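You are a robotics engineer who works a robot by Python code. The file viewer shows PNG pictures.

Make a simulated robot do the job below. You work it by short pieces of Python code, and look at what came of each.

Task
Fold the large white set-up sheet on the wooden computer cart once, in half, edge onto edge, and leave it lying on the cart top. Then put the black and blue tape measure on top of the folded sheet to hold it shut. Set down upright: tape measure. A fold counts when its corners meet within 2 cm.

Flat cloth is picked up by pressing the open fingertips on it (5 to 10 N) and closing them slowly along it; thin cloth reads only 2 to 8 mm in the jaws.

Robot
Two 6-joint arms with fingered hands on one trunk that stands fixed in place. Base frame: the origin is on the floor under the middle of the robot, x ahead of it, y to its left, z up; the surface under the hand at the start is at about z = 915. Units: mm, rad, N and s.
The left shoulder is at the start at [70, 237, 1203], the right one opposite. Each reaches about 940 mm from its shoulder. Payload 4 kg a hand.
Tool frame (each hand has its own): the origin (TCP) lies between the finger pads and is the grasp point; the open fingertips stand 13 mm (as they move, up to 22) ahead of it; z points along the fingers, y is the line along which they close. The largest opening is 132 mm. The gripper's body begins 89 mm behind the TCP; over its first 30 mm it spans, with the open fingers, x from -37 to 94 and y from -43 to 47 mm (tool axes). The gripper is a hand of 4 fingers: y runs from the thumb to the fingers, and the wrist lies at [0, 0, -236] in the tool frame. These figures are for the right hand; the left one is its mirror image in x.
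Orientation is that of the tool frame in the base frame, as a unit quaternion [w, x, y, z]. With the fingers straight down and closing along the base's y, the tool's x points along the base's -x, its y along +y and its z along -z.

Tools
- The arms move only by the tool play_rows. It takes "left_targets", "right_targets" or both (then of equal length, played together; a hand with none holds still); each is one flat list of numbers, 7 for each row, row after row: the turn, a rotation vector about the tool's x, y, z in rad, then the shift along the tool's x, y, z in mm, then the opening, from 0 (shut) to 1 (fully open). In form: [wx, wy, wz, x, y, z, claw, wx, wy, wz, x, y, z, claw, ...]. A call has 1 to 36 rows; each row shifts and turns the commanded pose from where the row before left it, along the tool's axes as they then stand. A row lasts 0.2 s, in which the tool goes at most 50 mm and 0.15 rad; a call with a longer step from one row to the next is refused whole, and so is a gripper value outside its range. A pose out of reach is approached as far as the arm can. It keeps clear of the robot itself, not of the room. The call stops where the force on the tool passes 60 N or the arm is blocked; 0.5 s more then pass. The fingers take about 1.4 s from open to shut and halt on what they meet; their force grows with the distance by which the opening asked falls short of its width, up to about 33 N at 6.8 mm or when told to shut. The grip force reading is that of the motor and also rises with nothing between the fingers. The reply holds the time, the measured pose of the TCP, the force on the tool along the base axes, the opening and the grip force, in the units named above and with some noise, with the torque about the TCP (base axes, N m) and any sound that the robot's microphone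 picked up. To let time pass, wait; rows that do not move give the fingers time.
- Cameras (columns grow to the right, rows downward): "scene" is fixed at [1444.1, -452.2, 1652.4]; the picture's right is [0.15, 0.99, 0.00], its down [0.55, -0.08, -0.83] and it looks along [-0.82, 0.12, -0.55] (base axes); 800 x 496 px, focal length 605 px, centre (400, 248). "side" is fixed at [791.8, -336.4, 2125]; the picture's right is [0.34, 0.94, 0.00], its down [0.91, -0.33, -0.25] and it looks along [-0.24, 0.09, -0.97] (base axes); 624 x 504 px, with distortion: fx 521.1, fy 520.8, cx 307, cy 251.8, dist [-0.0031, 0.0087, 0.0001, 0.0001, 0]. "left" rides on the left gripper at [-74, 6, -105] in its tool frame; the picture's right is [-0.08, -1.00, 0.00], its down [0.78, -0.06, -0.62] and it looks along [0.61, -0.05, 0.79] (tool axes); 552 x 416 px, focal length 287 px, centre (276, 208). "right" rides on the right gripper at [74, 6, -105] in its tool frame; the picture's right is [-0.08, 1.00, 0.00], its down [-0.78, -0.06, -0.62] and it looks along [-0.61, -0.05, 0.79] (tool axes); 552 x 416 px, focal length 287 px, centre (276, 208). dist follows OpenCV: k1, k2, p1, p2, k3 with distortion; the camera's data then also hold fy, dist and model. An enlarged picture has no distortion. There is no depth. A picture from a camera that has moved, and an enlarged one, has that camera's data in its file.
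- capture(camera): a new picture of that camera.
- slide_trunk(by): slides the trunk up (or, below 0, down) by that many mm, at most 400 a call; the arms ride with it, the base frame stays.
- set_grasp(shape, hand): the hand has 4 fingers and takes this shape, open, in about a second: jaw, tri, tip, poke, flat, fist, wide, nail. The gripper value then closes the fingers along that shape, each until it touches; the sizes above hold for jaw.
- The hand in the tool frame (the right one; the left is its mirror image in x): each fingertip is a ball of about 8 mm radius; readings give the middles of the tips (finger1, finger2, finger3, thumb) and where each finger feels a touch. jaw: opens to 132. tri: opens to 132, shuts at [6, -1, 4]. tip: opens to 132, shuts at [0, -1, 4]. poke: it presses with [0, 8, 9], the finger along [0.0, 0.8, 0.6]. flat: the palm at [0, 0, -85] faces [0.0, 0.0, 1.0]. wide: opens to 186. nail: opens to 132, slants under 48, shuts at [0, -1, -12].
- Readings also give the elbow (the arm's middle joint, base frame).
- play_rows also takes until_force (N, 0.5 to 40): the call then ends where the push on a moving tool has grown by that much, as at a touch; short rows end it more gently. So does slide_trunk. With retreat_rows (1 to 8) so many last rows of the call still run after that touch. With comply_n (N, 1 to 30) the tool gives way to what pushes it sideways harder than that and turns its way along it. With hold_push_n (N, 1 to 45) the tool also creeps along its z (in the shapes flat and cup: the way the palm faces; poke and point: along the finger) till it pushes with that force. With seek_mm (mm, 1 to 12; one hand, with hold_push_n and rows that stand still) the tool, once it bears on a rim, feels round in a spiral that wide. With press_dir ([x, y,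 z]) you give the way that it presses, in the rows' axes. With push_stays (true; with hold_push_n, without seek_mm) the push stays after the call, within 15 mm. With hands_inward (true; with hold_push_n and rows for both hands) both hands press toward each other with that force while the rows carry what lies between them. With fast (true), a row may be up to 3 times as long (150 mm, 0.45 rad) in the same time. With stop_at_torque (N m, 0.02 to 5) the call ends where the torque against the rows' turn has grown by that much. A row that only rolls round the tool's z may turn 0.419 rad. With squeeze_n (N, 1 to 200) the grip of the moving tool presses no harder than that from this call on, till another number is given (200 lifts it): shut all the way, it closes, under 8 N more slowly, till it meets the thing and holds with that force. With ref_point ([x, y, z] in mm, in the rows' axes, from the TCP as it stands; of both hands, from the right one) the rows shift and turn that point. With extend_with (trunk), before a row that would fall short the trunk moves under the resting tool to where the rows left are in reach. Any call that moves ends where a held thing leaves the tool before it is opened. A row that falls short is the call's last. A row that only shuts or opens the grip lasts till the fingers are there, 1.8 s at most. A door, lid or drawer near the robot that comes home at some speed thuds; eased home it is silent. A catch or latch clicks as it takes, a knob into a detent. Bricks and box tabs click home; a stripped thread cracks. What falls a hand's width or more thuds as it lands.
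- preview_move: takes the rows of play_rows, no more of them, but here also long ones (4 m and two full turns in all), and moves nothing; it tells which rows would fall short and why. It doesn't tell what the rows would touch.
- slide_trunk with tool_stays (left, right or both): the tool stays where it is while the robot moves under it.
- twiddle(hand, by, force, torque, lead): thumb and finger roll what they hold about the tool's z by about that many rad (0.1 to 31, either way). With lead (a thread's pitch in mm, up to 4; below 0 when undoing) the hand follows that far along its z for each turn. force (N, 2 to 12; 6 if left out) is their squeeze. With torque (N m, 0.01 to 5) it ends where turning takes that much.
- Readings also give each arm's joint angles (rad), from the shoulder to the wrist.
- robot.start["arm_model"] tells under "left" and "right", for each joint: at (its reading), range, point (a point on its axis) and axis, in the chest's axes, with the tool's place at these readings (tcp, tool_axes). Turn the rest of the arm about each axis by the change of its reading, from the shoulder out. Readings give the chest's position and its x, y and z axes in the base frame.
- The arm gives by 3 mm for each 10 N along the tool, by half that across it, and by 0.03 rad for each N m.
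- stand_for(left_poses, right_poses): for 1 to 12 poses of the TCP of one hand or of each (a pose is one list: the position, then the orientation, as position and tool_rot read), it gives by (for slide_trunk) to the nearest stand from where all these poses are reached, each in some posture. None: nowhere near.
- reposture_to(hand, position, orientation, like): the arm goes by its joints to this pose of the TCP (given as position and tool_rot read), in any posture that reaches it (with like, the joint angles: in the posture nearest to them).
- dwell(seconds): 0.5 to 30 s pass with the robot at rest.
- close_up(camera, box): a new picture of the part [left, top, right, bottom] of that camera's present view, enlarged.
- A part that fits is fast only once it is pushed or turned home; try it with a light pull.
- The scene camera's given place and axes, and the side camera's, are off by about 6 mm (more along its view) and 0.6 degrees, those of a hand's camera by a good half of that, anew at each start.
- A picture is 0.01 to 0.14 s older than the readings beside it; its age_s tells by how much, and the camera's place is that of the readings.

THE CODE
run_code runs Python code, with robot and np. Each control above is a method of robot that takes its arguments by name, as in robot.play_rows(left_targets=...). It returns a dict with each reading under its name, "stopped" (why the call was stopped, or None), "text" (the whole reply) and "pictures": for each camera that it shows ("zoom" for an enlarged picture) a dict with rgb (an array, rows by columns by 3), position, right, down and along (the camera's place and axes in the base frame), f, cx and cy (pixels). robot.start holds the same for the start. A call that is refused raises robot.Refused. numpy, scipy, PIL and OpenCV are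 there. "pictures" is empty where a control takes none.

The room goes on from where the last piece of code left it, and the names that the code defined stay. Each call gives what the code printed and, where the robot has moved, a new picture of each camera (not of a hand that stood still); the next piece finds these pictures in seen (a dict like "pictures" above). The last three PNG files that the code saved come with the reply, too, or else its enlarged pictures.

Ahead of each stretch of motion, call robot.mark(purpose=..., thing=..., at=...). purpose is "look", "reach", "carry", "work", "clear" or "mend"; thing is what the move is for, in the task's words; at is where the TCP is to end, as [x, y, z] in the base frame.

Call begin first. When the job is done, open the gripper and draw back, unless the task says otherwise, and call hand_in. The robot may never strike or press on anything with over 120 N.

Request:
begin()

```text
The code runs in /workdir/runs/start0.
t: 0.0
left_position: [434.5, 370.4, 1068.1]
left_tool_rot: [0.0, 0.001, 1.0, 0.0]
left_wrist_force: [0.2, 0.1, -1.4]
left_wrist_torque: [-0.01, 0.02, -0.02]
left_finger_gap: 131.8
left_grip_force: 0.1
left_shape: jaw
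left_fingertips: [[-22.0, 73.9, 5.4], [0.3, 74.0, 5.0], [23.0, 74.6, 4.4], [-0.7, -75.2, 3.2]]
left_joint angles: [-0.176, 2.461, 0.0, 2.105, -0.827, 1.0, -1.182]
left_elbow: [150.7, 461.8, 1472.7]
right_position: [355.8, -445.3, 1159.5]
right_tool_rot: [0.001, 0.0, 1.0, 0.0]
right_wrist_force: [0.1, 0.3, 0.0]
right_wrist_torque: [-0.01, 0.0, -0.02]
right_finger_gap: 131.9
right_grip_force: 0.0
right_shape: jaw
right_fingertips: [[22.3, 74.0, 5.5], [0.1, 73.8, 5.1], [-22.1, 73.8, 4.4], [0.3, -75.0, 5.2]]
right_joint angles: [0.471, 1.773, 0.0, 2.098, -1.159, 1.878, 2.114]
right_elbow: [63.8, -585.7, 1280.4]
trunk travel left (down, up): [-685.0, 255.0]
chest position: [0.7, 0.6, 1202.9]
chest axes: [[1.0, 0.0001, -0.0002], [-0.0001, 1.0, 0.0], [0.0002, 0.0, 1.0]]
at 0 s; pictures: scene, right, left, side
```

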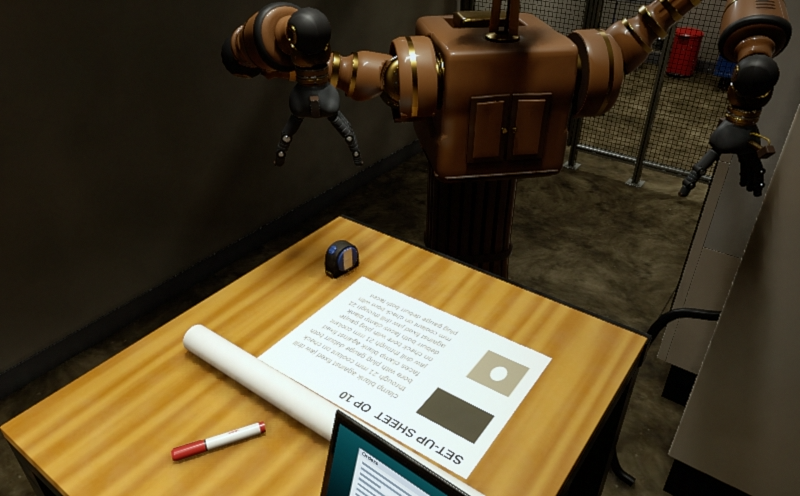

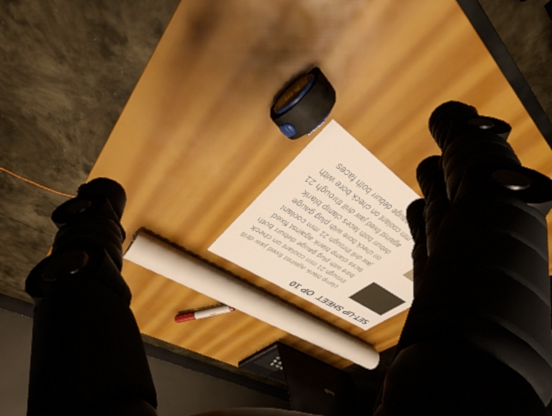

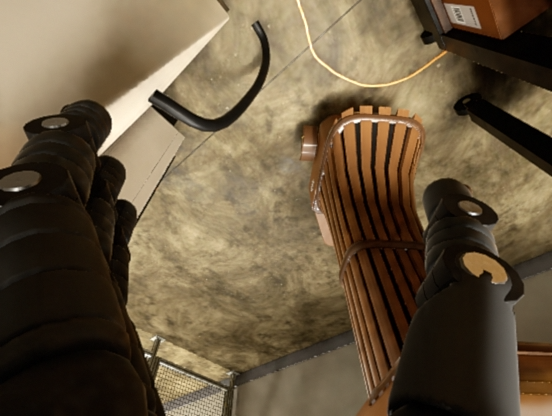

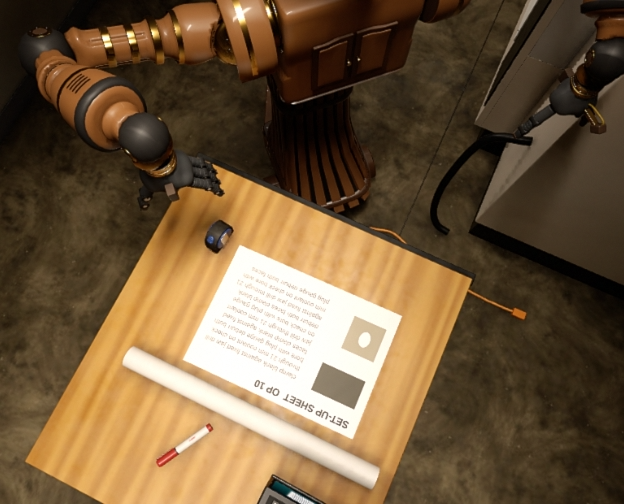

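```python
import numpy as np, json
from PIL import Image
S=robot.start
print(S.keys())
for k,p in S['pictures'].items():
    print(k,{kk:(vv if kk!='rgb' else vv.shape) for kk,vv in p.items()})
print(json.dumps(S['arm_model'],default=lambda o:o.tolist()))
z1=robot.close_up(camera='side',box=[160,200,420,460])
z2=robot.close_up(camera='scene',box=[230,220,590,490])
z3=robot.close_up(camera='scene',box=[300,220,390,300])
for i,z in enumerate([z1,z2,z3]):
    p=z['pictures']['zoom']; print({kk:(vv if kk!='rgb' else vv.shape) for kk,vv in p.items()})
    Image.fromarray(p['rgb']).save(f'z{i}.png')
```

```text
dict_keys(['stopped', 'text', 't', 'left_position', 'left_tool_rot', 'left_wrist_force', 'left_wrist_torque', 'left_finger_gap', 'left_grip_force', 'left_shape', 'left_fingertips', 'left_joint angles', 'left_elbow', 'right_position', 'right_tool_rot', 'right_wrist_force', 'right_wrist_torque', 'right_finger_gap', 'right_grip_force', 'right_shape', 'right_fingertips', 'right_joint angles', 'right_elbow', 'trunk travel left (down, up)', 'chest position', 'chest axes', 'pictures', 'arm_model'])
scene {'position': array([1444.1, -452.2, 1652.4]), 'right': array([0.1484, 0.9889, 0.    ]), 'down': array([ 0.5456, -0.0819, -0.834 ]), 'along': array([-0.8248,  0.1238, -0.5517]), 'f': 605.2, 'cx': 400.0, 'cy': 248.0, 'age_s': 0.074, 'rgb': (496, 800, 3)}
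right {'position': array([ 282. , -441.1, 1263.9]), 'right': array([ 7.66e-02,  9.97e-01, -1.00e-04]), 'down': array([ 0.7841, -0.0602,  0.6177]), 'along': array([ 0.6158, -0.0474, -0.7864]), 'f': 286.6, 'cx': 276.0, 'cy': 208.0, 'age_s': 0.097, 'rgb': (416, 552, 3)}
left {'position': array([ 509.4,  376.8, 1173.2]), 'right': array([ 7.830e-02, -9.969e-01, -3.000e-04]), 'down': array([-0.7843, -0.0617,  0.6173]), 'along': array([-0.6154, -0.048 , -0.7867]), 'f': 286.6, 'cx': 276.0, 'cy': 208.0, 'age_s': 0.11, 'rgb': (416, 552, 3)}
side {'position': array([ 791.8, -336.4, 2125. ]), 'right': array([0.3368, 0.9416, 0.    ]), 'down': array([ 0.9109, -0.3259, -0.2532]), 'along': array([-0.2384,  0.0853, -0.9674]), 'f': 521.1, 'cx': 307.0, 'cy': 251.8, 'fy': 520.8, 'dist': array([-0.0031,  0.0087,  0.0001,  0.0001,  0.    ]), 'model': 'radial', 'age_s': 0.088, 'rgb': (504, 624, 3)}
{"left": {"at": [-0.17663, 2.46091, 0.0, 2.10399, -0.82746, 0.9999, -1.18072], "range": [[-1.15192, 2.96706], [-0.40143, 2.56563], [0.0, 0.0], [0.03491, 2.51327], [-2.86234, 2.86234], [-2.00713, 2.00713], [-3.00197, 3.00197]], "point": [[69.7, 163.8, 0.3], [69.7, 236.7, 0.3], [84.4, 304.4, 82.5], [149.4, 462.3, 269.0], [253.8, 444.3, 227.7], [434.6, 370.0, 102.3], [434.6, 370.0, 47.3]], "axis": [[0.0, -1.0, 0.0], [0.9845, 0.0, -0.1755], [0.0, 0.0, 0.0], [-0.1105, 0.7771, -0.6196], [-0.7784, 0.3199, 0.5401], [0.3802, 0.9249, 0.0], [-0.0003, 0.0001, 1.0]], "slides": [false, false, false, false, false, false, false], "tcp": [434.7, 369.9, -134.1], "tool_axes": [[-1.0, 0.0, -0.0003], [0.0, 1.0, -0.0001], [0.0003, -0.0001, -1.0]]}, "right": {"at": [0.47037, 1.77256, 0.0, 2.09719, -1.15855, 1.87763, 2.11307], "range": [[-1.15192, 2.96706], [-0.40143, 2.56563], [0.0, 0.0], [0.03491, 2.51327], [-2.86234, 2.86234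], [-2.00713, 2.00713], [-3.00197, 3.00197]], "point": [[69.7, -163.8, 0.3], [69.7, -236.7, 0.3], [59.9, -342.0, 19.5], [65.0, -587.8, 78.5], [165.8, -560.5, 123.5], [355.4, -446.2, 193.7], [355.4, -446.2, 138.7]], "axis": [[0.0, -1.0, 0.0], [-0.8913, 0.0, -0.4535], [0.0, 0.0, 0.0], [-0.4443, 0.2004, 0.8732], [0.8163, 0.4922, 0.3023], [-0.5163, 0.8564, -0.0004], [0.0005, -0.0001, -1.0]], "slides": [false, false, false, false, false, false, false], "tcp": [355.5, -446.2, -42.6], "tool_axes": [[-1.0, -0.0003, -0.0005], [-0.0003, 1.0, -0.0001], [0.0005, -0.0001, -1.0]]}}
{'position': array([ 791.8, -336.4, 2125. ]), 'right': array([0.3368, 0.9416, 0.    ]), 'down': array([ 0.9109, -0.3259, -0.2532]), 'along': array([-0.2384,  0.0853, -0.9674]), 'f': 1007.4, 'cx': 344.8, 'cy': 100.2, 'age_s': 0.088, 'rgb': (503, 624, 3)}
{'position': array([1444.1, -452.2, 1652.4]), 'right': array([0.1484, 0.9889, 0.    ]), 'down': array([ 0.5456, -0.0819, -0.834 ]), 'along': array([-0.8248,  0.1238, -0.5517]), 'f': 1111.8, 'cx': 381.6, 'cy': 51.4, 'age_s': 0.074, 'rgb': (496, 800, 3)}
{'position': array([1444.1, -452.2, 1652.4]), 'right': array([0.1484, 0.9889, 0.    ]), 'down': array([ 0.5456, -0.0819, -0.834 ]), 'along': array([-0.8248,  0.1238, -0.5517]), 'f': 3752.4, 'cx': 741.0, 'cy': 173.6, 'age_s': 0.074, 'rgb': (496, 800, 3)}
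at 0 s; pictures: z0.png, z1.png, z2.png
```

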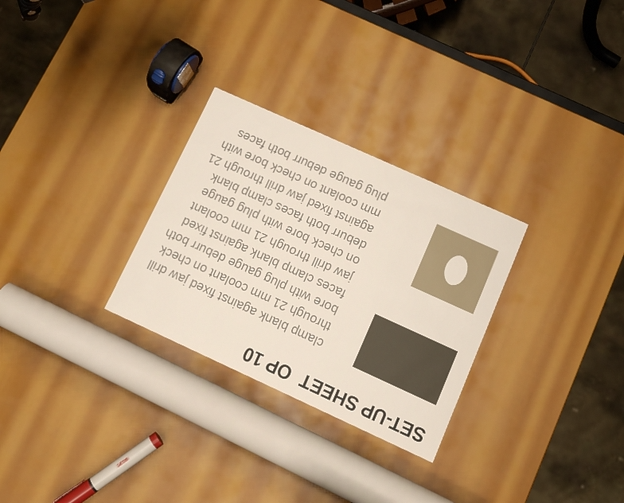

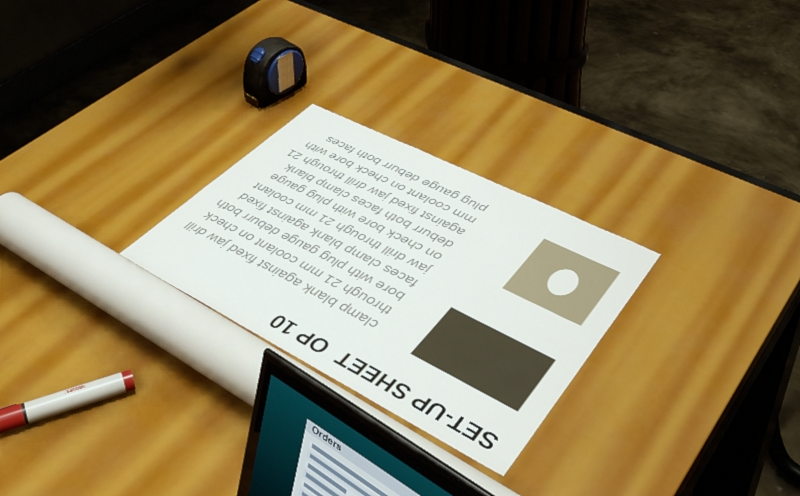

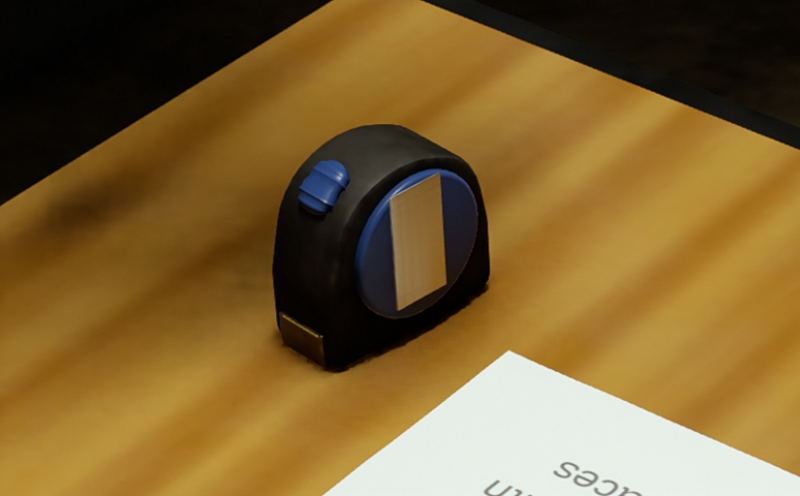

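```python
import cv2
from scipy.spatial.transform import Rotation as R
np.set_printoptions(precision=1,suppress=True)
def ray(p,u,v):
    fy=p.get('fy',p['f'])
    if 'dist' in p and p['dist'] is not None:
        K=np.array([[p['f'],0,p['cx']],[0,fy,p['cy']],[0,0,1]])
        x,y=cv2.undistortPoints(np.array([[[u,v]]],float),K,np.array(p['dist']))[0,0]
    else: x,y=(u-p['cx'])/p['f'],(v-p['cy'])/fy
    d=x*np.array(p['right'])+y*np.array(p['down'])+np.array(p['along'])
    return np.array(p['position'],float),d/np.linalg.norm(d)
def onz(p,u,v,z=915):
    o,d=ray(p,u,v); return o+d*(z-o[2])/d[2]
def tri(*obs):
    A=np.zeros((3,3));b=np.zeros(3);rs=[]
    for p,u,v in obs:
        o,d=ray(p,u,v);M=np.eye(3)-np.outer(d,d);A+=M;b+=M@o;rs.append((o,M))
    x=np.linalg.solve(A,b); return x,np.array([np.linalg.norm(M@(x-o)) for o,M in rs])
def proj(p,X):
    d=np.array(X)-p['position']; z=d@p['along']
    return np.array([p['cx']+p['f']*(d@p['right'])/z,p['cy']+p.get('fy',p['f'])*(d@p['down'])/z])
Z1,Z2,Z3=[z['pictures']['zoom'] for z in (z1,z2,z3)]
P0=S['pictures']
cs={'A':[(Z1,215.5,87.5),(Z2,313,104),(P0['right'],333,120)],
    'B':[(Z1,528,225),(Z2,661,254.5)],
    'C':[(Z1,433.5,461.5),(Z2,504,476),(P0['right'],366,329.5)],
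    'D':[(Z1,105,308),(P0['right'],207.5,249.5)]}
for k,o in cs.items():
    print(k,tri(*o),[onz(*q) for q in o])
print('cart',[onz(P0['side'],*q) for q in [(208,159),(474,279),(26,461),(383,503)]])
print('cart',[onz(P0['scene'],*q) for q in [(341,216),(647,337),(1,428)]])
print('roll',[onz(P0['side'],*q,z=940) for q in [(128,358),(375,478)]])
```

```text
A (array([ 423.4, -377.7,  906.9]), array([2.4, 0.9, 1.9])) [array([ 424. , -375.9,  915. ]), array([ 436. , -378.7,  915. ]), array([ 421.5, -380.6,  915. ])]
B (array([713.2, -72.3, 904.2]), array([0.1, 0.1])) [array([713.9, -74.5, 915. ]), array([723.7, -77.9, 915. ])]
C (array([ 930.3, -279.5,  911.7]), array([3.8, 2.6, 2.5])) [array([ 926.7, -277.7,  915. ]), array([ 935.6, -281.5,  915. ]), array([ 928.7, -281.4,  915. ])]
D (array([ 636.2, -584.1,  916.6]), array([3.5, 3.5])) [array([ 636.7, -580.9,  915. ]), array([ 638. , -588.5,  915. ])]
cart [array([ 182., -383.,  915.]), array([689.5, 120.2, 915. ]), array([ 730.4, -962.5,  915. ]), array([1069.5, -263.7,  915. ])]
cart [array([ 183. , -406.1,  915. ]), array([696.1, 111.3, 915. ]), array([ 743. , -961.7,  915. ])]
roll [array([ 596. , -690.8,  940. ]), array([1013.1, -263.1,  940. ])]
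at 0 s; pictures: none, as the robot has not moved
```

```python
AM=S['arm_model']
def FK(side,q,chest=(0.7,0.6,1202.9)):
    m=AM[side]; Rm=np.eye(3); t=np.zeros(3); pts=[]
    for i in range(7):
        p=np.array(m['point'][i]); a=np.array(m['axis'][i]); pts.append(Rm@p+t+chest)
        if np.linalg.norm(a)<.5: continue
        r=R.from_rotvec(a/np.linalg.norm(a)*(q[i]-m['at'][i])).as_matrix()
        t=Rm@(p-r@p)+t; Rm=Rm@r
    return Rm@np.array(m['tcp'])+t+chest, Rm@np.array(m['tool_axes']).T, pts
from scipy.optimize import least_squares
def IK(side,p,Rt,q0,chest=(0.7,0.6,1202.9)):
    idx=[0,1,3,4,5,6]; rg=np.array(AM[side]['range'])[idx]
    def f(x):
        q=np.zeros(7);q[idx]=x; a,b,_=FK(side,q,chest)
        return np.r_[a-p,200*R.from_matrix(Rt.T@b).as_rotvec()]
    s=least_squares(f,np.clip(np.array(q0)[idx],rg[:,0]+1e-4,rg[:,1]-1e-4),bounds=(rg[:,0],rg[:,1]))
    q=np.zeros(7);q[idx]=s.x; return q,np.linalg.norm(s.fun)
def q2R(q): return R.from_quat([q[1],q[2],q[3],q[0]]).as_matrix()
def R2q(M): q=R.from_matrix(M).as_quat(); return [q[3],q[0],q[1],q[2]]
def pose(r,side): return np.array(r[side+'_position'],float),q2R(r[side+'_tool_rot'])
A0=np.array([423.,-379,915]); ang=np.radians(46.2)
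U=np.array([np.cos(ang),np.sin(ang),0]); V=np.array([np.sin(ang),-np.cos(ang),0]); Zz=np.array([0,0,1.])
def W(u,v,h=0): return A0+u*U+v*V+h*Zz
def UV(p): d=np.array(p)-A0; return np.array([d@U,d@V,d[2]])
def ori(a,b):
    # a: lean about closing axis (fingers toward +v), b: lean about V (fingers toward +u), degrees
    R0=np.c_[-V,U,-Zz]
    Ra=R.from_rotvec(np.cross(-Zz,V)*np.radians(a)).as_matrix()
    Rb=R.from_rotvec(np.cross(-Zz,U)*np.radians(b)).as_matrix()
    return Rb@Ra@R0
print(np.linalg.det(ori(0,0)))
q=S['right_joint angles']
np.set_printoptions(precision=2,suppress=True)
for (u,v,h,a,b) in [(200,80,180,7,0),(378,148,80,14,0),(378,148,20,10,0),(378,148,20,12,0),(378,148,20,14,0),(378,148,20,16,0),(300,148,120,14,10),(200,148,160,14,30),(100,148,100,14,45),(60,148,30,14,50),(60,148,30,0,60)]:
    q,e=IK('right',W(u,v,h),ori(a,b),q); print((u,v,h,a,b),W(u,v,h),q,round(e,1),FK('right',q)[2][3])
print('laptop corner',tri((P0['scene'],337,410),(P0['side'],274,476)))
print('tape', UV(onz(Z3,335,371)),UV(onz(Z3,490,288)),UV(onz(Z3,280,338)))
print('roll', UV(onz(P0['side'],128,358,z=940)),UV(onz(P0['side'],375,478,z=940)))
```

```text
0.9999999999999999
(200, 80, 180, 7, 0) [ 619.17 -290.02 1095.  ] [-0.35  2.57  0.    1.87 -0.41  0.61  2.33] 104.3 [ 203.53 -431.27 1474.48]
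(378, 148, 80, 14, 0) [ 791.45 -208.61  995.  ] [-0.7   2.57  0.    1.74  0.84  0.28  0.97] 224.3 [ 288.34 -431.27 1412.52]
(378, 148, 20, 10, 0) [ 791.45 -208.61  935.  ] [-0.81  2.57  0.    1.7   0.95  0.32  0.88] 227.8 [ 310.37 -431.27 1386.86]
(378, 148, 20, 12, 0) [ 791.45 -208.61  935.  ] [-0.81  2.57  0.    1.71  1.02  0.3   0.8 ] 227.8 [ 309.69 -431.27 1387.74]
(378, 148, 20, 14, 0) [ 791.45 -208.61  935.  ] [-0.81  2.57  0.    1.72  1.09  0.28  0.7 ] 227.9 [ 309.08 -431.27 1388.53]
(378, 148, 20, 16, 0) [ 791.45 -208.61  935.  ] [-0.8   2.57  0.    1.74  1.18  0.26  0.59] 228.0 [ 308.54 -431.27 1389.22]
(300, 148, 120, 14, 10) [ 737.46 -264.91 1035.  ] [-0.61  2.57  0.    1.76  0.36  0.27  1.51] 143.2 [ 267.93 -431.27 1431.89]
(200, 148, 160, 14, 30) [ 668.25 -337.09 1075.  ] [-0.5   2.57  0.    1.78 -0.09  0.31  2.04] 26.2 [ 241.   -431.27 1452.62]
(100, 148, 100, 14, 45) [ 599.03 -409.26 1015.  ] [-0.34  1.95  0.    1.92 -1.09  0.32  2.61] 0.0 [ 143.79 -569.09 1317.84]
(60, 148, 30, 14, 50) [ 571.35 -438.13  945.  ] [-0.3   1.57  0.    1.87 -1.29  0.44  2.48] 9.9 [ 100.25 -594.47 1193.89]
(60, 148, 30, 0, 60) [ 571.35 -438.13  945.  ] [-0.13  1.31  0.    1.65 -0.91  0.8   1.97] 0.0 [  89.66 -582.45 1107.9 ]
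laptop corner (array([ 921.6 , -450.98, 1068.7 ]), array([2.04, 2.04]))
tape [-30.91  51.18   0.  ] [-18.71 -15.57   0.  ] [-57.96  47.64   0.  ]
roll [-105.24  340.67   25.  ] [492.08 345.74  25.  ]
at 0 s; pictures: none, as the robot has not moved
```

```python
for dz in [0,80,160]:
  ch=(0.7,0.6,1202.9+dz); print('trunk',dz)
  q=np.array([1.3,-0.1,0,0.4,0,1.5,0])
  best=None
  for q5 in [-2.5,-1.5,0,1.5,2.5]:
    for q6 in [-1.5,1.5]:
      for q7 in [-2,0,2]:
        qq,e=IK('right',W(378,148,20),ori(20,0),[1.3,-0.1,0,0.4,q5,q6,q7],ch)
        if e<1 and (best is None or not any(np.allclose(qq,b,atol=.05) for b in best)):
            best=(best or [])+[qq]
  print(best)
  for q in best or []:
    print(' --')
    for (u,v,h,a,b) in [(378,148,80,16,0),(378,148,20,14,0),(378,148,20,20,0),(300,148,120,14,10),(200,148,160,14,30),(100,148,100,14,45),(60,148,30,14,50),(60,148,30,0,60),(40,148,20,0,0),(-38,15,45,0,0),(90,148,45,0,0)]:
      q,e=IK('right',W(u,v,h),ori(a,b),q,ch); print((u,v,h,a,b),q,round(e,1),FK('right',q,ch)[2][3].round())
```

```text
trunk 0
[array([ 1.11, -0.13,  0.  ,  0.8 , -0.33, -1.67, -0.76]), array([ 1.11, -0.13,  0.  ,  0.8 ,  2.81,  1.67,  2.38])]
 --
(378, 148, 80, 16, 0) [ 1.25 -0.11  0.    0.71 -0.25 -1.77 -0.78] 0.0 [ 418. -195. 1121.]
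(378, 148, 20, 14, 0) [ 1.2  -0.1   0.    0.64 -0.22 -1.68 -0.76] 0.0 [ 414. -199. 1103.]
(378, 148, 20, 20, 0) [ 1.11 -0.13  0.    0.8  -0.33 -1.67 -0.76] 0.0 [ 402. -188. 1073.]
(300, 148, 120, 14, 10) [ 1.05  0.04  0.    1.27 -0.02 -2.01 -0.83] 3.2 [ 396. -249. 1051.]
(200, 148, 160, 14, 30) [ 0.83  0.44  0.    1.72  0.67 -1.97 -0.54] 0.0 [ 331. -389. 1008.]
(100, 148, 100, 14, 45) [ 0.2   1.19  0.    1.92  1.38 -1.08 -0.37] 0.0 [ 127. -569. 1080.]
(60, 148, 30, 14, 50) [-0.3   1.57  0.    1.87  1.85 -0.44 -0.66] 9.9 [ 100. -594. 1194.]
(60, 148, 30, 0, 60) [-0.13  1.31  0.    1.65  2.23 -0.8  -1.17] 0.0 [  90. -582. 1108.]
(40, 148, 20, 0, 0) [-0.77  2.54  0.    1.59  2.53 -0.79 -0.79] 0.0 [ 297. -439. 1394.]
(-38, 15, 45, 0, 0) [-0.21  1.91  0.    2.17  1.73 -1.21 -0.2 ] 0.0 [ 126. -574. 1313.]
(90, 148, 45, 0, 0) [-0.72  2.57  0.    1.6   2.65 -0.75 -0.86] 26.3 [ 293. -431. 1408.]
 --
(378, 148, 80, 16, 0) [ 1.24 -0.12  0.    0.72  2.86  1.77  2.37] 4.2 [ 417. -192. 1118.]
(378, 148, 20, 14, 0) [ 1.18 -0.12  0.    0.67  2.86  1.68  2.39] 9.3 [ 411. -193. 1097.]
(378, 148, 20, 20, 0) [ 1.11 -0.13  0.    0.8   2.81  1.67  2.38] 0.0 [ 402. -188. 1073.]
(300, 148, 120, 14, 10) [ 1.03 -0.06  0.    1.28  2.86  2.01  2.27] 33.8 [ 394. -216. 1047.]
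(200, 148, 160, 14, 30) [0.8  0.02 0.   1.82 2.86 2.01 2.33] 97.4 [ 350. -243.  977.]
(100, 148, 100, 14, 45) [0.49 0.11 0.   2.14 2.86 1.92 2.5 ] 155.8 [ 266. -275.  904.]
(60, 148, 30, 14, 50) [-0.07  0.33  0.    2.24  2.86  1.16  3.  ] 174.9 [  77. -351.  862.]
(60, 148, 30, 0, 60) [-0.14  0.31  0.    2.24  2.86  1.    3.  ] 226.0 [  55. -344.  860.]
(40, 148, 20, 0, 0) [0.53 0.26 0.   1.7  2.86 2.01 2.08] 118.7 [ 272. -329.  920.]
(-38, 15, 45, 0, 0) [-0.06  0.27  0.    2.49  2.86  2.01  2.23] 151.3 [  82. -330.  856.]
(90, 148, 45, 0, 0) [0.64 0.2  0.   1.62 2.86 2.01 2.08] 110.6 [ 306. -306.  940.]
trunk 80
[array([ 1.04, -0.13,  0.  ,  0.69, -0.33, -1.51, -0.72]), array([ 1.04, -0.13,  0.  ,  0.69,  2.81,  1.51,  2.42])]
 --
(378, 148, 80, 16, 0) [ 1.15 -0.11  0.    0.68 -0.26 -1.64 -0.75] 0.0 [ 408. -196. 1165.]
(378, 148, 20, 14, 0) [ 1.15 -0.1   0.    0.51 -0.22 -1.5  -0.72] 0.0 [ 409. -200. 1166.]
(378, 148, 20, 20, 0) [ 1.04 -0.13  0.    0.69 -0.33 -1.51 -0.72] 0.0 [ 393. -190. 1131.]
(300, 148, 120, 14, 10) [ 0.91  0.04  0.    1.28 -0.02 -1.89 -0.82] 0.0 [ 372. -249. 1088.]
(200, 148, 160, 14, 30) [ 0.65  0.45  0.    1.74  0.65 -1.81 -0.56] 0.0 [ 291. -392. 1046.]
(100, 148, 100, 14, 45) [ 0.07  1.08  0.    1.88  1.29 -0.99 -0.46] 0.0 [ 114. -552. 1117.]
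(60, 148, 30, 14, 50) [-0.22  1.19  0.    1.8   1.54 -0.6  -0.7 ] 0.0 [  73. -569. 1148.]
(60, 148, 30, 0, 60) [-0.06  1.05  0.    1.53  2.01 -0.91 -1.23] 0.0 [  91. -548. 1105.]
(40, 148, 20, 0, 0) [ 0.47  0.6   0.    1.57  0.62 -2.01 -0.8 ] 8.7 [ 233. -439. 1035.]
(-38, 15, 45, 0, 0) [ 0.01  1.11  0.    2.14  1.18 -1.82 -0.29] 0.0 [ 103. -557. 1124.]
(90, 148, 45, 0, 0) [ 0.56  0.5   0.    1.54  0.53 -2.01 -0.81] 23.9 [ 264. -409. 1035.]
 --
(378, 148, 80, 16, 0) [ 1.14 -0.12  0.    0.69  2.86  1.64  2.39] 3.4 [ 407. -193. 1163.]
(378, 148, 20, 14, 0) [ 1.13 -0.12  0.    0.54  2.86  1.5   2.44] 8.9 [ 406. -194. 1159.]
(378, 148, 20, 20, 0) [ 1.04 -0.13  0.    0.69  2.81  1.51  2.42] 0.0 [ 393. -190. 1131.]
(300, 148, 120, 14, 10) [ 0.9  -0.06  0.    1.29  2.86  1.88  2.3 ] 34.9 [ 369. -214. 1084.]
(200, 148, 160, 14, 30) [0.68 0.01 0.   1.8  2.86 1.95 2.35] 97.3 [ 320. -240. 1024.]
(100, 148, 100, 14, 45) [0.26 0.11 0.   2.11 2.86 1.63 2.61] 155.6 [ 193. -277.  947.]
(60, 148, 30, 14, 50) [-0.18  0.35  0.    2.09  2.86  0.9   3.  ] 164.2 [  41. -360.  947.]
(60, 148, 30, 0, 60) [-0.25  0.38  0.    2.05  2.86  0.66  3.  ] 215.3 [  17. -369.  953.]
(40, 148, 20, 0, 0) [0.5  0.24 0.   1.56 2.86 2.01 2.1 ] 99.0 [ 266. -320.  993.]
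(-38, 15, 45, 0, 0) [-0.07  0.23  0.    2.33  2.86  2.01  2.23] 122.4 [  79. -318.  933.]
(90, 148, 45, 0, 0) [0.6  0.18 0.   1.5  2.86 2.01 2.11] 88.5 [ 296. -299. 1010.]
trunk 160
[array([ 1.08, -0.12,  0.  ,  0.38, -0.34, -1.25, -0.63]), array([ 1.08, -0.12,  0.  ,  0.38,  2.8 ,  1.25,  2.51])]
 --
(378, 148, 80, 16, 0) [ 1.11 -0.11  0.    0.52 -0.26 -1.45 -0.71] 0.0 [ 403. -197. 1232.]
(378, 148, 20, 14, 0) [ 1.2  -0.09  0.    0.18 -0.23 -1.2  -0.66] 5.9 [ 414. -202. 1262.]
(378, 148, 20, 20, 0) [ 1.08 -0.12  0.    0.38 -0.34 -1.25 -0.63] 0.0 [ 399. -193. 1223.]
(300, 148, 120, 14, 10) [ 0.8   0.04  0.    1.23 -0.01 -1.74 -0.81] 0.0 [ 349. -249. 1136.]
(200, 148, 160, 14, 30) [ 0.51  0.44  0.    1.71  0.62 -1.65 -0.61] 0.0 [ 255. -387. 1094.]
(100, 148, 100, 14, 45) [ 0.02  0.91  0.    1.79  1.19 -0.94 -0.6 ] 0.0 [ 106. -520. 1145.]
(60, 148, 30, 14, 50) [-0.15  0.92  0.    1.65  1.45 -0.69 -0.9 ] 0.0 [  70. -522. 1145.]
(60, 148, 30, 0, 60) [ 0.    0.86  0.    1.36  1.9  -0.98 -1.37] 0.0 [ 102. -508. 1129.]
(40, 148, 20, 0, 0) [ 0.42  0.52  0.    1.45  0.5  -1.88 -0.87] 0.0 [ 226. -416. 1093.]
(-38, 15, 45, 0, 0) [-0.08  0.91  0.    2.05  0.94 -1.79 -0.43] 0.0 [  85. -519. 1142.]
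(90, 148, 45, 0, 0) [ 0.54  0.41  0.    1.4   0.38 -1.95 -0.88] 0.0 [ 266. -380. 1098.]
 --
(378, 148, 80, 16, 0) [ 1.1  -0.11  0.    0.53  2.86  1.45  2.44] 3.1 [ 402. -195. 1231.]
(378, 148, 20, 14, 0) [ 1.2  -0.11  0.    0.17  2.86  1.19  2.51] 9.7 [ 413. -198. 1262.]
(378, 148, 20, 20, 0) [ 1.25 -0.12  0.    0.03  2.8   1.09  2.58] 1.3 [ 418. -193. 1282.]
(300, 148, 120, 14, 10) [ 1.4  -0.05  0.    0.03  2.86  1.38  2.49] 74.6 [ 428. -217. 1333.]
(200, 148, 160, 14, 30) [1.45 0.05 0.   0.03 2.86 1.49 2.45] 173.8 [ 429. -255. 1352.]
(100, 148, 100, 14, 45) [1.34 0.17 0.   0.03 2.86 1.42 2.43] 246.5 [ 422. -296. 1313.]
(60, 148, 30, 14, 50) [1.19 0.2  0.   0.03 2.86 1.21 2.51] 264.0 [ 408. -307. 1262.]
(60, 148, 30, 0, 60) [1.2  0.19 0.   0.03 2.86 1.28 2.35] 300.1 [ 410. -305. 1266.]
(40, 148, 20, 0, 0) [1.2  0.24 0.   0.03 2.86 1.59 2.14] 117.5 [ 406. -321. 1266.]
(-38, 15, 45, 0, 0) [1.12 0.25 0.   0.03 2.86 1.88 2.08] 206.4 [ 397. -326. 1241.]
(90, 148, 45, 0, 0) [1.25 0.18 0.   0.03 2.86 1.61 2.19] 107.6 [ 415. -301. 1283.]
at 0 s; pictures: none, as the robot has not moved
```

```python
from scipy.optimize import minimize
def elastica(Leg,L,xe,ze,te,th0=None,N=40):
    # base end pinned at x=0 heading +x (toward grasped edge); returns shape and hand force / (w)
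    ds=L/N; B=Leg**3
    if th0 is None: th0=np.linspace(0,1,N)**3*te
    def E(th):
        z=np.cumsum(np.sin(th))*ds
        d=np.diff(np.r_[th,te]); wd=np.ones(N); wd[-1]=2
        pen=np.minimum(z,0)
        e=.5*B/ds*np.sum(wd*d*d)+ds*np.sum(z)+ .5*ds*3*np.sum(pen**2)
        g=np.zeros(N); g-=B/ds*wd*d; g[1:]+=B/ds*(wd*d)[:-1]
        gz=ds*(1+3*pen); g+=np.cumsum(gz[::-1])[::-1]*np.cos(th)*ds
        return e/1e4,g/1e4
    cons=[{'type':'eq','fun':lambda th:np.array([np.sum(np.cos(th))*ds-xe,np.sum(np.sin(th))*ds-ze])/100,'jac':lambda th:np.array([-np.sin(th),np.cos(th)])*ds/100}]
    s=minimize(E,th0,jac=True,constraints=cons,method='SLSQP',options={'maxiter':500,'ftol':1e-9})
    th=s.x; J=cons[0]['jac'](th)*100; F=np.linalg.lstsq(J.T,E(th)[1]*1e4,rcond=None)[0]
    return th,np.r_[0,np.cumsum(np.cos(th))*ds],np.r_[0,np.cumsum(np.sin(th))*ds],F
L=370
for Leg in [68,40]:
  for te in [80,100,130]:
    print('Leg',Leg,'end tangent',te)
    for xe in [300,240,180,120,70]:
        row=[]; th=None
        for ze in [200,170,140,110,80,50,20]:
            if np.hypot(xe,ze)>L-15: row.append('   -  '); continue
            th,x,z,F=elastica(Leg,L,xe,ze,np.radians(te),th if th is not None else np.clip(np.linspace(-1,1.6,40),0,1)*np.radians(120))
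            row.append('%6.2f'%(F[0]/max(L-F[1],1)))
        print('  x',xe,' '.join(row))
```

```text
Leg 68 end tangent 80
  x 300    -     4.06   0.48  -0.20  -0.45  -0.41  -0.34
  x 240   0.12  -0.18  -0.29  -0.30  -0.23  -0.08   0.14
  x 180  -0.25  -0.27  -0.24  -0.18  -0.09   0.04   0.22
  x 120  -0.27  -0.24  -0.18  -0.12  -0.03   0.08   0.18
  x 70  -0.26  -0.21  -0.15  -0.08  -0.01   0.09   0.11
Leg 68 end tangent 100
  x 300    -    12.04   1.15   0.08  -0.34  -0.39  -0.27
  x 240   0.40  -0.05  -0.23  -0.28  -0.23  -0.09   0.12
  x 180  -0.20  -0.24  -0.24  -0.19  -0.11   0.02   0.18
  x 120  -0.26  -0.24  -0.19  -0.13  -0.05   0.05   0.17
  x 70  -0.26  -0.22  -0.17  -0.10  -0.03   0.06   0.15
Leg 68 end tangent 130
  x 300    -   456.38   3.95   0.87   0.01  -0.28  -0.18
  x 240   1.28   0.28  -0.05  -0.19  -0.20  -0.11   0.09
  x 180  -0.07  -0.17  -0.20  -0.18  -0.12  -0.01   0.14
  x 120  -0.23  -0.23  -0.20  -0.15  -0.08   0.01   0.12
  x 70  -0.26  -0.23  -0.18  -0.13  -0.07   0.01   0.10
Leg 40 end tangent 80
  x 300    -     3.12   0.55   0.04  -0.16  -0.21  -0.06
  x 240   0.34   0.02  -0.10  -0.14  -0.13  -0.05   0.10
  x 180  -0.09  -0.14  -0.14  -0.12  -0.08  -0.01   0.08
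  x 120  -0.17  -0.16  -0.14  -0.10  -0.05   0.00   0.03
  x 70  -0.18  -0.15  -0.12  -0.08  -0.03   0.03   0.01
Leg 40 end tangent 100
  x 300    -     4.45   0.76   0.13  -0.11  -0.19  -0.07
  x 240   0.44   0.07  -0.07  -0.13  -0.13  -0.06   0.08
  x 180  -0.07  -0.13  -0.14  -0.12  -0.09  -0.03   0.06
  x 120  -0.17  -0.16  -0.14  -0.11  -0.07  -0.01   0.04
  x 70  -0.18  -0.16  -0.13  -0.09  -0.05   0.01   0.02
Leg 40 end tangent 130
  x 300    -    10.60   1.25   0.33   0.01  -0.14  -0.06
  x 240   0.67   0.16  -0.02  -0.10  -0.12  -0.07   0.05
  x 180  -0.03  -0.10  -0.13  -0.13  -0.10  -0.05   0.03
  x 120  -0.16  -0.16  -0.14  -0.12  -0.09  -0.04   0.02
  x 70  -0.18  -0.16  -0.14  -0.10  -0.07  -0.03   0.02
at 0 s; pictures: none, as the robot has not moved
```

```python
za=robot.close_up(camera='side',box=[170,215,330,375])['pictures']['zoom']
zb=robot.close_up(camera='scene',box=[250,265,430,385])['pictures']['zoom']
zc=robot.close_up(camera='right',box=[190,50,400,270])['pictures']['zoom']
for i,p in enumerate([za,zb,zc]): Image.fromarray(p['rgb']).save(f'z{i}.png')
```

```text
at 0 s; pictures: z0.png, z1.png, z2.png
```

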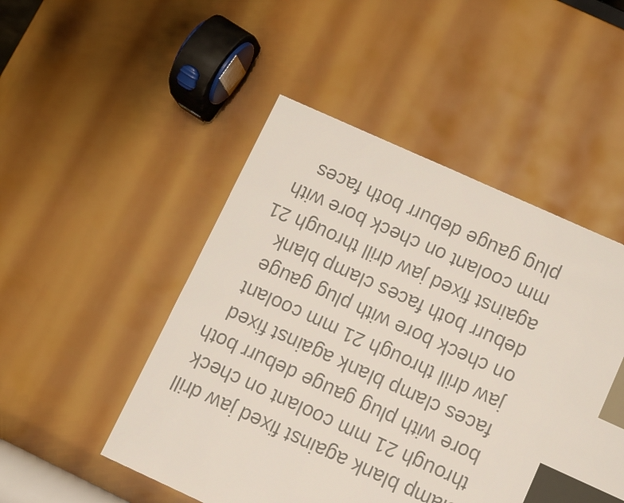

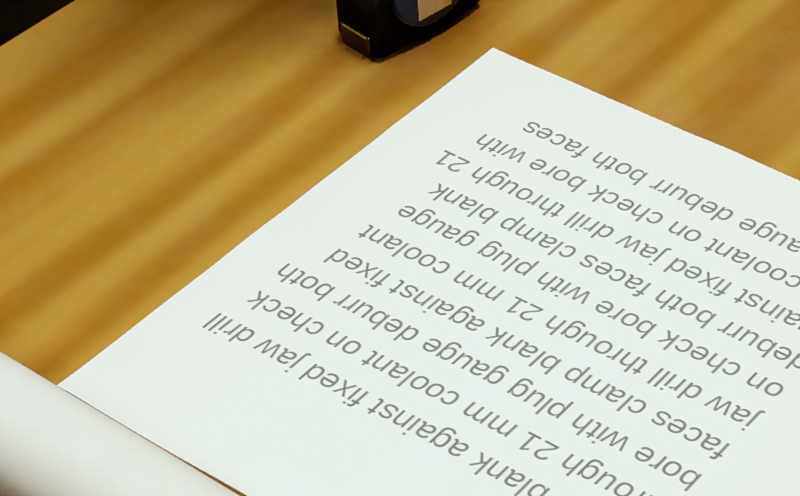

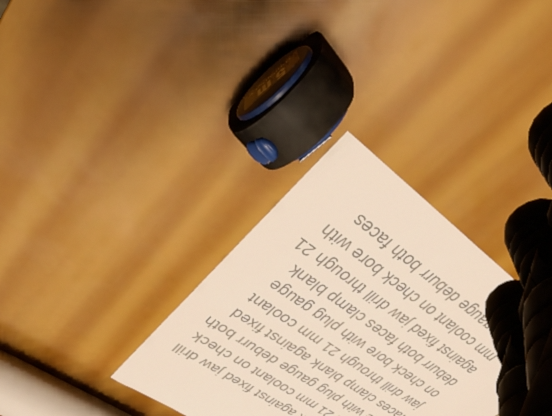

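```python
rg=np.array(AM['right']['range'])
for dz in [160,200,240]:
  ch=(0.7,0.6,1202.9+dz); print('trunk',dz)
  q=np.array([0.42,0.52,0,1.45,-2.64,1.88,2.27])
  for (u,v,h,a,b) in [(51,148,100,0,0),(51,148,100,0,8),(51,148,20,0,0),(70,148,90,0,0),(110,148,130,0,0),(110,148,130,0,8),(170,148,140,0,8),(230,148,110,0,10),(280,148,60,0,12),(300,148,20,0,10),(300,148,20,0,14),(330,148,20,0,16),(340,148,120,0,18)]:
      q,e=IK('right',W(u,v,h),ori(a,b),q,ch); print((u,v,h,a,b),q,round(e,1),FK('right',q,ch)[2][3].round())
```

```text
trunk 160
(51, 148, 100, 0, 0) [ 0.49  0.57  0.    1.56 -2.56  2.01  2.33] 10.3 [ 240. -431. 1113.]
(51, 148, 100, 0, 8) [ 0.46  0.64  0.    1.58 -2.39  1.93  2.38] 0.0 [ 225. -451. 1119.]
(51, 148, 20, 0, 0) [ 0.44  0.5   0.    1.43 -2.67  1.89  2.26] 0.0 [ 234. -407. 1092.]
(70, 148, 90, 0, 0) [ 0.53  0.5   0.    1.51 -2.64  2.01  2.31] 8.2 [ 255. -409. 1108.]
(110, 148, 130, 0, 0) [ 0.6   0.45  0.    1.5  -2.67  2.01  2.32] 26.8 [ 280. -392. 1116.]
(110, 148, 130, 0, 8) [ 0.6   0.49  0.    1.52 -2.54  2.01  2.37] 5.1 [ 274. -406. 1120.]
(170, 148, 140, 0, 8) [ 0.72  0.34  0.    1.4  -2.71  2.01  2.33] 7.3 [ 316. -356. 1130.]
(230, 148, 110, 0, 10) [ 0.79  0.22  0.    1.22 -2.83  1.9   2.31] 0.0 [ 341. -313. 1139.]
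(280, 148, 60, 0, 12) [ 0.83  0.15  0.    1.01 -2.86  1.7   2.29] 2.8 [ 352. -288. 1146.]
(300, 148, 20, 0, 10) [ 0.88  0.12  0.    0.8  -2.86  1.56  2.26] 13.3 [ 364. -280. 1159.]
(300, 148, 20, 0, 14) [ 0.84  0.12  0.    0.86 -2.86  1.55  2.27] 2.0 [ 356. -279. 1149.]
(330, 148, 20, 0, 16) [ 0.91  0.09  0.    0.74 -2.86  1.46  2.26] 2.0 [ 371. -268. 1168.]
(340, 148, 120, 0, 18) [ 0.96  0.09  0.    0.92 -2.85  1.67  2.33] 0.0 [ 381. -268. 1184.]
trunk 200
(51, 148, 100, 0, 0) [ 0.48  0.52  0.    1.49 -2.64  1.98  2.29] 0.0 [ 241. -415. 1142.]
(51, 148, 100, 0, 8) [ 0.41  0.61  0.    1.53 -2.43  1.85  2.35] 0.0 [ 216. -443. 1147.]
(51, 148, 20, 0, 0) [ 0.42  0.47  0.    1.35 -2.71  1.79  2.24] 0.0 [ 229. -398. 1124.]
(70, 148, 90, 0, 0) [ 0.51  0.47  0.    1.44 -2.7   1.96  2.27] 0.0 [ 253. -397. 1138.]
(110, 148, 130, 0, 0) [ 0.6   0.4   0.    1.42 -2.77  2.01  2.28] 8.4 [ 284. -374. 1149.]
(110, 148, 130, 0, 8) [ 0.56  0.47  0.    1.47 -2.59  1.95  2.33] 0.0 [ 267. -397. 1149.]
(170, 148, 140, 0, 8) [ 0.68  0.32  0.    1.36 -2.74  1.96  2.31] 0.0 [ 309. -350. 1159.]
(230, 148, 110, 0, 10) [ 0.75  0.21  0.    1.17 -2.84  1.82  2.29] 0.0 [ 331. -311. 1167.]
(280, 148, 60, 0, 12) [ 0.81  0.14  0.    0.93 -2.86  1.6   2.27] 3.5 [ 348. -287. 1180.]
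(300, 148, 20, 0, 10) [ 0.89  0.12  0.    0.66 -2.86  1.44  2.22] 13.7 [ 366. -278. 1202.]
(300, 148, 20, 0, 14) [ 0.84  0.12  0.    0.74 -2.86  1.43  2.24] 2.2 [ 357. -278. 1189.]
(330, 148, 20, 0, 16) [ 0.93  0.09  0.    0.58 -2.86  1.33  2.23] 1.6 [ 375. -267. 1214.]
(340, 148, 120, 0, 18) [ 0.93  0.09  0.    0.86 -2.85  1.59  2.31] 0.0 [ 375. -267. 1215.]
trunk 240
(51, 148, 100, 0, 0) [ 0.44  0.5   0.    1.43 -2.67  1.89  2.26] 0.0 [ 234. -407. 1172.]
(51, 148, 100, 0, 8) [ 0.37  0.58  0.    1.47 -2.47  1.77  2.31] 0.0 [ 209. -433. 1176.]
(51, 148, 20, 0, 0) [ 0.4   0.44  0.    1.26 -2.74  1.7   2.21] 0.0 [ 227. -388. 1157.]
(70, 148, 90, 0, 0) [ 0.47  0.44  0.    1.38 -2.73  1.87  2.25] 0.0 [ 246. -390. 1169.]
(110, 148, 130, 0, 0) [ 0.58  0.37  0.    1.36 -2.81  1.95  2.25] 0.0 [ 280. -365. 1181.]
(110, 148, 130, 0, 8) [ 0.52  0.45  0.    1.42 -2.61  1.86  2.3 ] 0.0 [ 257. -391. 1178.]
(170, 148, 140, 0, 8) [ 0.64  0.31  0.    1.31 -2.76  1.87  2.29] 0.0 [ 299. -346. 1188.]
(230, 148, 110, 0, 10) [ 0.72  0.2   0.    1.11 -2.85  1.72  2.27] 0.0 [ 325. -309. 1199.]
(280, 148, 60, 0, 12) [ 0.8   0.14  0.    0.81 -2.86  1.49  2.24] 4.1 [ 347. -285. 1219.]
(300, 148, 20, 0, 10) [ 0.95  0.11  0.    0.42 -2.86  1.27  2.18] 13.5 [ 379. -276. 1262.]
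(300, 148, 20, 0, 14) [ 0.88  0.11  0.    0.55 -2.86  1.29  2.2 ] 2.0 [ 365. -275. 1240.]
(330, 148, 20, 0, 16) [ 1.07  0.08  0.    0.18 -2.86  1.08  2.16] 0.6 [ 399. -264. 1299.]
(340, 148, 120, 0, 18) [ 0.91  0.08  0.    0.77 -2.85  1.49  2.28] 0.0 [ 372. -266. 1250.]
at 0 s; pictures: none, as the robot has not moved
```

```python
dz=200; ch=(0.7,0.6,1202.9+dz)
qs=np.array(S['right_joint angles'])
for name,q0 in [('flip',[0.48,0.52,0,1.49,0.5,-1.98,-0.85]),('noflip',[0.48,0.52,0,1.49,-2.64,1.98,2.29])]:
    qe,e=IK('right',W(45,148,80),ori(0,0),q0,ch); print(name,qe,e)
    p0=FK('right',qs,ch)[0]; p1=W(45,148,80); d=(p1-p0)/np.linalg.norm(p1-p0)
    for t in np.linspace(0,1,11):
        p,Rm,pts=FK('right',qs+(qe-qs)*t,ch); w=p-p0; s=np.clip(w@d,0,np.linalg.norm(p1-p0))
        print('  ',round(t,1),p.round(),'dev',round(np.linalg.norm(w-s*d)),'z-axis',Rm[:,2])
```

```text
flip [ 0.45  0.53  0.    1.47  0.5  -1.93 -0.86] 4.3558660074195425e-12
   0.0 [ 356. -446. 1360.] dev 0 z-axis [ 0. -0. -1.]
   0.1 [ 431. -362. 1375.] dev 111 z-axis [ 0.24  0.45 -0.86]
   0.2 [ 497. -309. 1439.] dev 211 z-axis [ 0.43  0.76 -0.48]
   0.3 [ 557. -316. 1521.] dev 288 z-axis [ 0.59  0.81 -0.01]
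   0.4 [ 612. -383. 1577.] dev 341 z-axis [0.73 0.57 0.37]
   0.5 [ 660. -486. 1573.] dev 373 z-axis [0.84 0.17 0.51]
   0.6 [ 696. -583. 1495.] dev 388 z-axis [ 0.9  -0.25  0.36]
   0.7 [ 709. -637. 1360.] dev 362 z-axis [ 0.86 -0.5  -0.03]
   0.8 [ 691. -625. 1204.] dev 279 z-axis [ 0.7  -0.52 -0.49]
   0.9 [ 639. -553. 1072.] dev 148 z-axis [ 0.4  -0.31 -0.86]
   1.0 [ 561. -449.  995.] dev 0 z-axis [-0. -0. -1.]
noflip [ 0.45  0.53  0.    1.47 -2.64  1.93  2.28] 2.2649282393972676e-13
   0.0 [ 356. -446. 1360.] dev 0 z-axis [ 0. -0. -1.]
   0.1 [ 392. -466. 1342.] dev 30 z-axis [ 0.07  0.01 -1.  ]
   0.2 [ 426. -484. 1319.] dev 56 z-axis [ 0.13  0.02 -0.99]
   0.3 [ 457. -499. 1291.] dev 76 z-axis [ 0.17  0.03 -0.98]
   0.4 [ 485. -511. 1258.] dev 89 z-axis [ 0.19  0.03 -0.98]
   0.5 [ 508. -518. 1220.] dev 95 z-axis [ 0.2   0.03 -0.98]
   0.6 [ 528. -518. 1178.] dev 94 z-axis [ 0.19  0.03 -0.98]
   0.7 [ 543. -512. 1133.] dev 83 z-axis [ 0.16  0.02 -0.99]
   0.8 [ 554. -499. 1087.] dev 64 z-axis [ 0.12  0.02 -0.99]
   0.9 [ 560. -478. 1040.] dev 36 z-axis [ 0.07  0.01 -1.  ]
   1.0 [ 561. -449.  995.] dev 0 z-axis [-0. -0. -1.]
at 0 s; pictures: none, as the robot has not moved
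```

```python
def show(r,side='right'):
    p,Rm=pose(r,side)
    print('t',r['t'],'stopped',r['stopped'],'uvh',UV(p),'z',Rm[:,2],'F',r[side+'_wrist_force'],'T',r[side+'_wrist_torque'],'gap',r[side+'_finger_gap'],'grip',r[side+'_grip_force'])
    print('  q',r[side+'_joint angles'],'tips',r[side+'_fingertips'],'chest',r['chest position'])
tgt=W(51,148,80)
robot.mark(purpose='reach',thing='set-up sheet',at=[float(x) for x in W(51,148,20)])
r=robot.slide_trunk(by=200); show(r)
qe,e=IK('right',tgt,ori(0,0),[0.48,0.52,0,1.49,-2.64,1.98,2.29],r['chest position']); print(qe,e)
r=robot.reposture_to(hand='right',position=[float(x) for x in tgt],orientation=[float(x) for x in R2q(ori(0,0))],like=[float(x) for x in qe]); show(r); print(r['text'])
```

```text
t 3.0 stopped None uvh [-94.83  -0.78 444.5 ] z [ 0.  0. -1.] F [0.1, -0.2, -1.3] T [0.03, 0.01, 0.01] gap 131.9 grip 0.0
  q [0.469, 1.77, 0.0, 2.096, -1.161, 1.878, 2.114] tips [[22.3, 74.0, 5.5], [0.1, 73.8, 5.1], [-22.1, 73.8, 4.4], [0.3, -75.0, 5.2]] chest [1.0, 0.1, 1403.3]
[ 0.46  0.51  0.    1.46 -2.66  1.93  2.28] 3.688782044436076e-13
t 7.1 stopped None uvh [ 51.86 147.56  78.1 ] z [ 0. -0. -1.] F [-0.7, 0.1, -0.4] T [0.01, 0.03, -0.01] gap 131.9 grip 0.0
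  q [0.461, 0.506, 0.0, 1.461, -2.662, 1.934, 2.274] tips [[22.3, 74.0, 5.5], [0.1, 73.8, 5.1], [-22.1, 73.8, 4.4], [0.3, -75.0, 5.2]] chest [0.8, 0.0, 1402.9]
t: 7.1
left_position: [436.4, 371.4, 1269.3]
left_tool_rot: [0.0, 0.001, 1.0, 0.0]
left_wrist_force: [0.0, 0.3, -0.5]
left_wrist_torque: [0.04, 0.0, -0.02]
left_finger_gap: 131.8
left_grip_force: 0.0
left_shape: jaw
left_fingertips: [[-22.0, 73.9, 5.4], [0.3, 74.0, 5.0], [23.0, 74.6, 4.4], [-0.7, -75.2, 3.2]]
left_joint angles: [-0.178, 2.463, 0.0, 2.103, -0.826, 1.0, -1.182]
left_elbow: [150.8, 460.3, 1669.8]
right_position: [565.4, -443.7, 993.1]
right_tool_rot: [0.001, 0.371, 0.928, -0.001]
right_wrist_force: [-0.7, 0.1, -0.4]
right_wrist_torque: [0.01, 0.03, -0.01]
right_finger_gap: 131.9
right_grip_force: 0.0
right_shape: jaw
right_fingertips: [[22.3, 74.0, 5.5], [0.1, 73.8, 5.1], [-22.1, 73.8, 4.4], [0.3, -75.0, 5.2]]
right_joint angles: [0.461, 0.506, 0.0, 1.461, -2.662, 1.934, 2.274]
right_elbow: [237.5, -411.3, 1132.7]
trunk travel left (down, up): [-885.0, 55.0]
chest position: [0.8, 0.0, 1402.9]
chest axes: [[1.0, 0.0, -0.0003], [0.0, 1.0, 0.0001], [0.0003, -0.0001, 1.0]]
at 7 s; pictures: scene, right, left, side
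```

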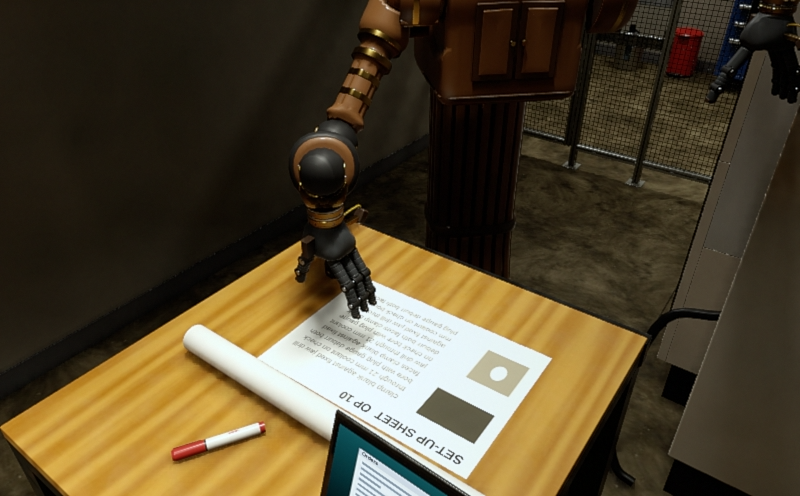

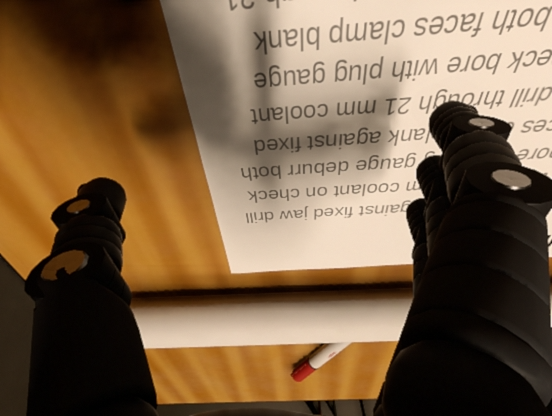

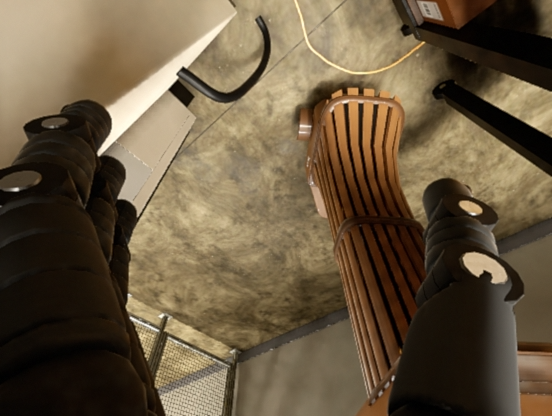

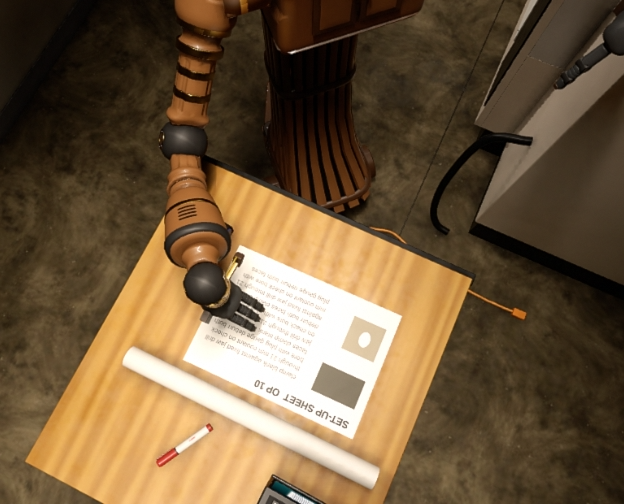

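```python
H1=seen['right']; print({k:v for k,v in H1.items() if k!='rgb'})
g=H1['rgb'].astype(float)
for row in [5,40,80,120,160,200,240,265]:
    b=g[row,140:260,2]; d=np.diff(b); i=np.argmax(d); w=d[i-2:i+3].clip(0); x=140+i+1+(w@np.arange(-2,3))/w.sum()
    print(row,round(x,1),UV(onz(H1,x,row+.5,915)),UV(onz(H1,x,row+.5,910)))
for col in [240,280,320,360,400]:
    b=g[255:285,col,2]; d=-np.diff(b); i=np.argmax(d); w=d[i-2:i+3].clip(0); y=255+i+1+(w@np.arange(-2,3))/w.sum()
    print(col,round(y,1),UV(onz(H1,col+.5,y,915)),UV(onz(H1,col+.5,y,910)))
print(tri((H1,231,273.5),(P0['right'],207.5,249.5)))
print(tri((H1,231,273.5),(Z1,105,308)))
```

```text
{'position': array([ 515.6, -387.6, 1099.1]), 'right': array([ 0.74,  0.67, -0.  ]), 'down': array([ 0.53, -0.58,  0.62]), 'along': array([ 0.41, -0.46, -0.79]), 'f': 286.6, 'cx': 276.0, 'cy': 208.0, 'age_s': 0.103}
5 232.4 [33.85 80.39  0.  ] [33.2 80.6 -5. ]
40 170.4 [-3.46 93.71  0.  ] [-5.13 94.28 -5.  ]
80 180.8 [ -3.56 114.88   0.  ] [ -5.22 116.02  -5.  ]
Traceback (most recent call last):
  File "code10", line 5, in <module>
    b=g[row,140:260,2]; d=np.diff(b); i=np.argmax(d); w=d[i-2:i+3].clip(0); x=140+i+1+(w@np.arange(-2,3))/w.sum()
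                                                                                       ~^~~~~~~~~~~~~~~~
ValueError: matmul: Input operand 1 has a mismatch in its core dimension 0, with gufunc signature (n?,k),(k,m?)->(n?,m?) (size 5 is different from 4)
at 7 s; pictures: none, as the robot has not moved
```

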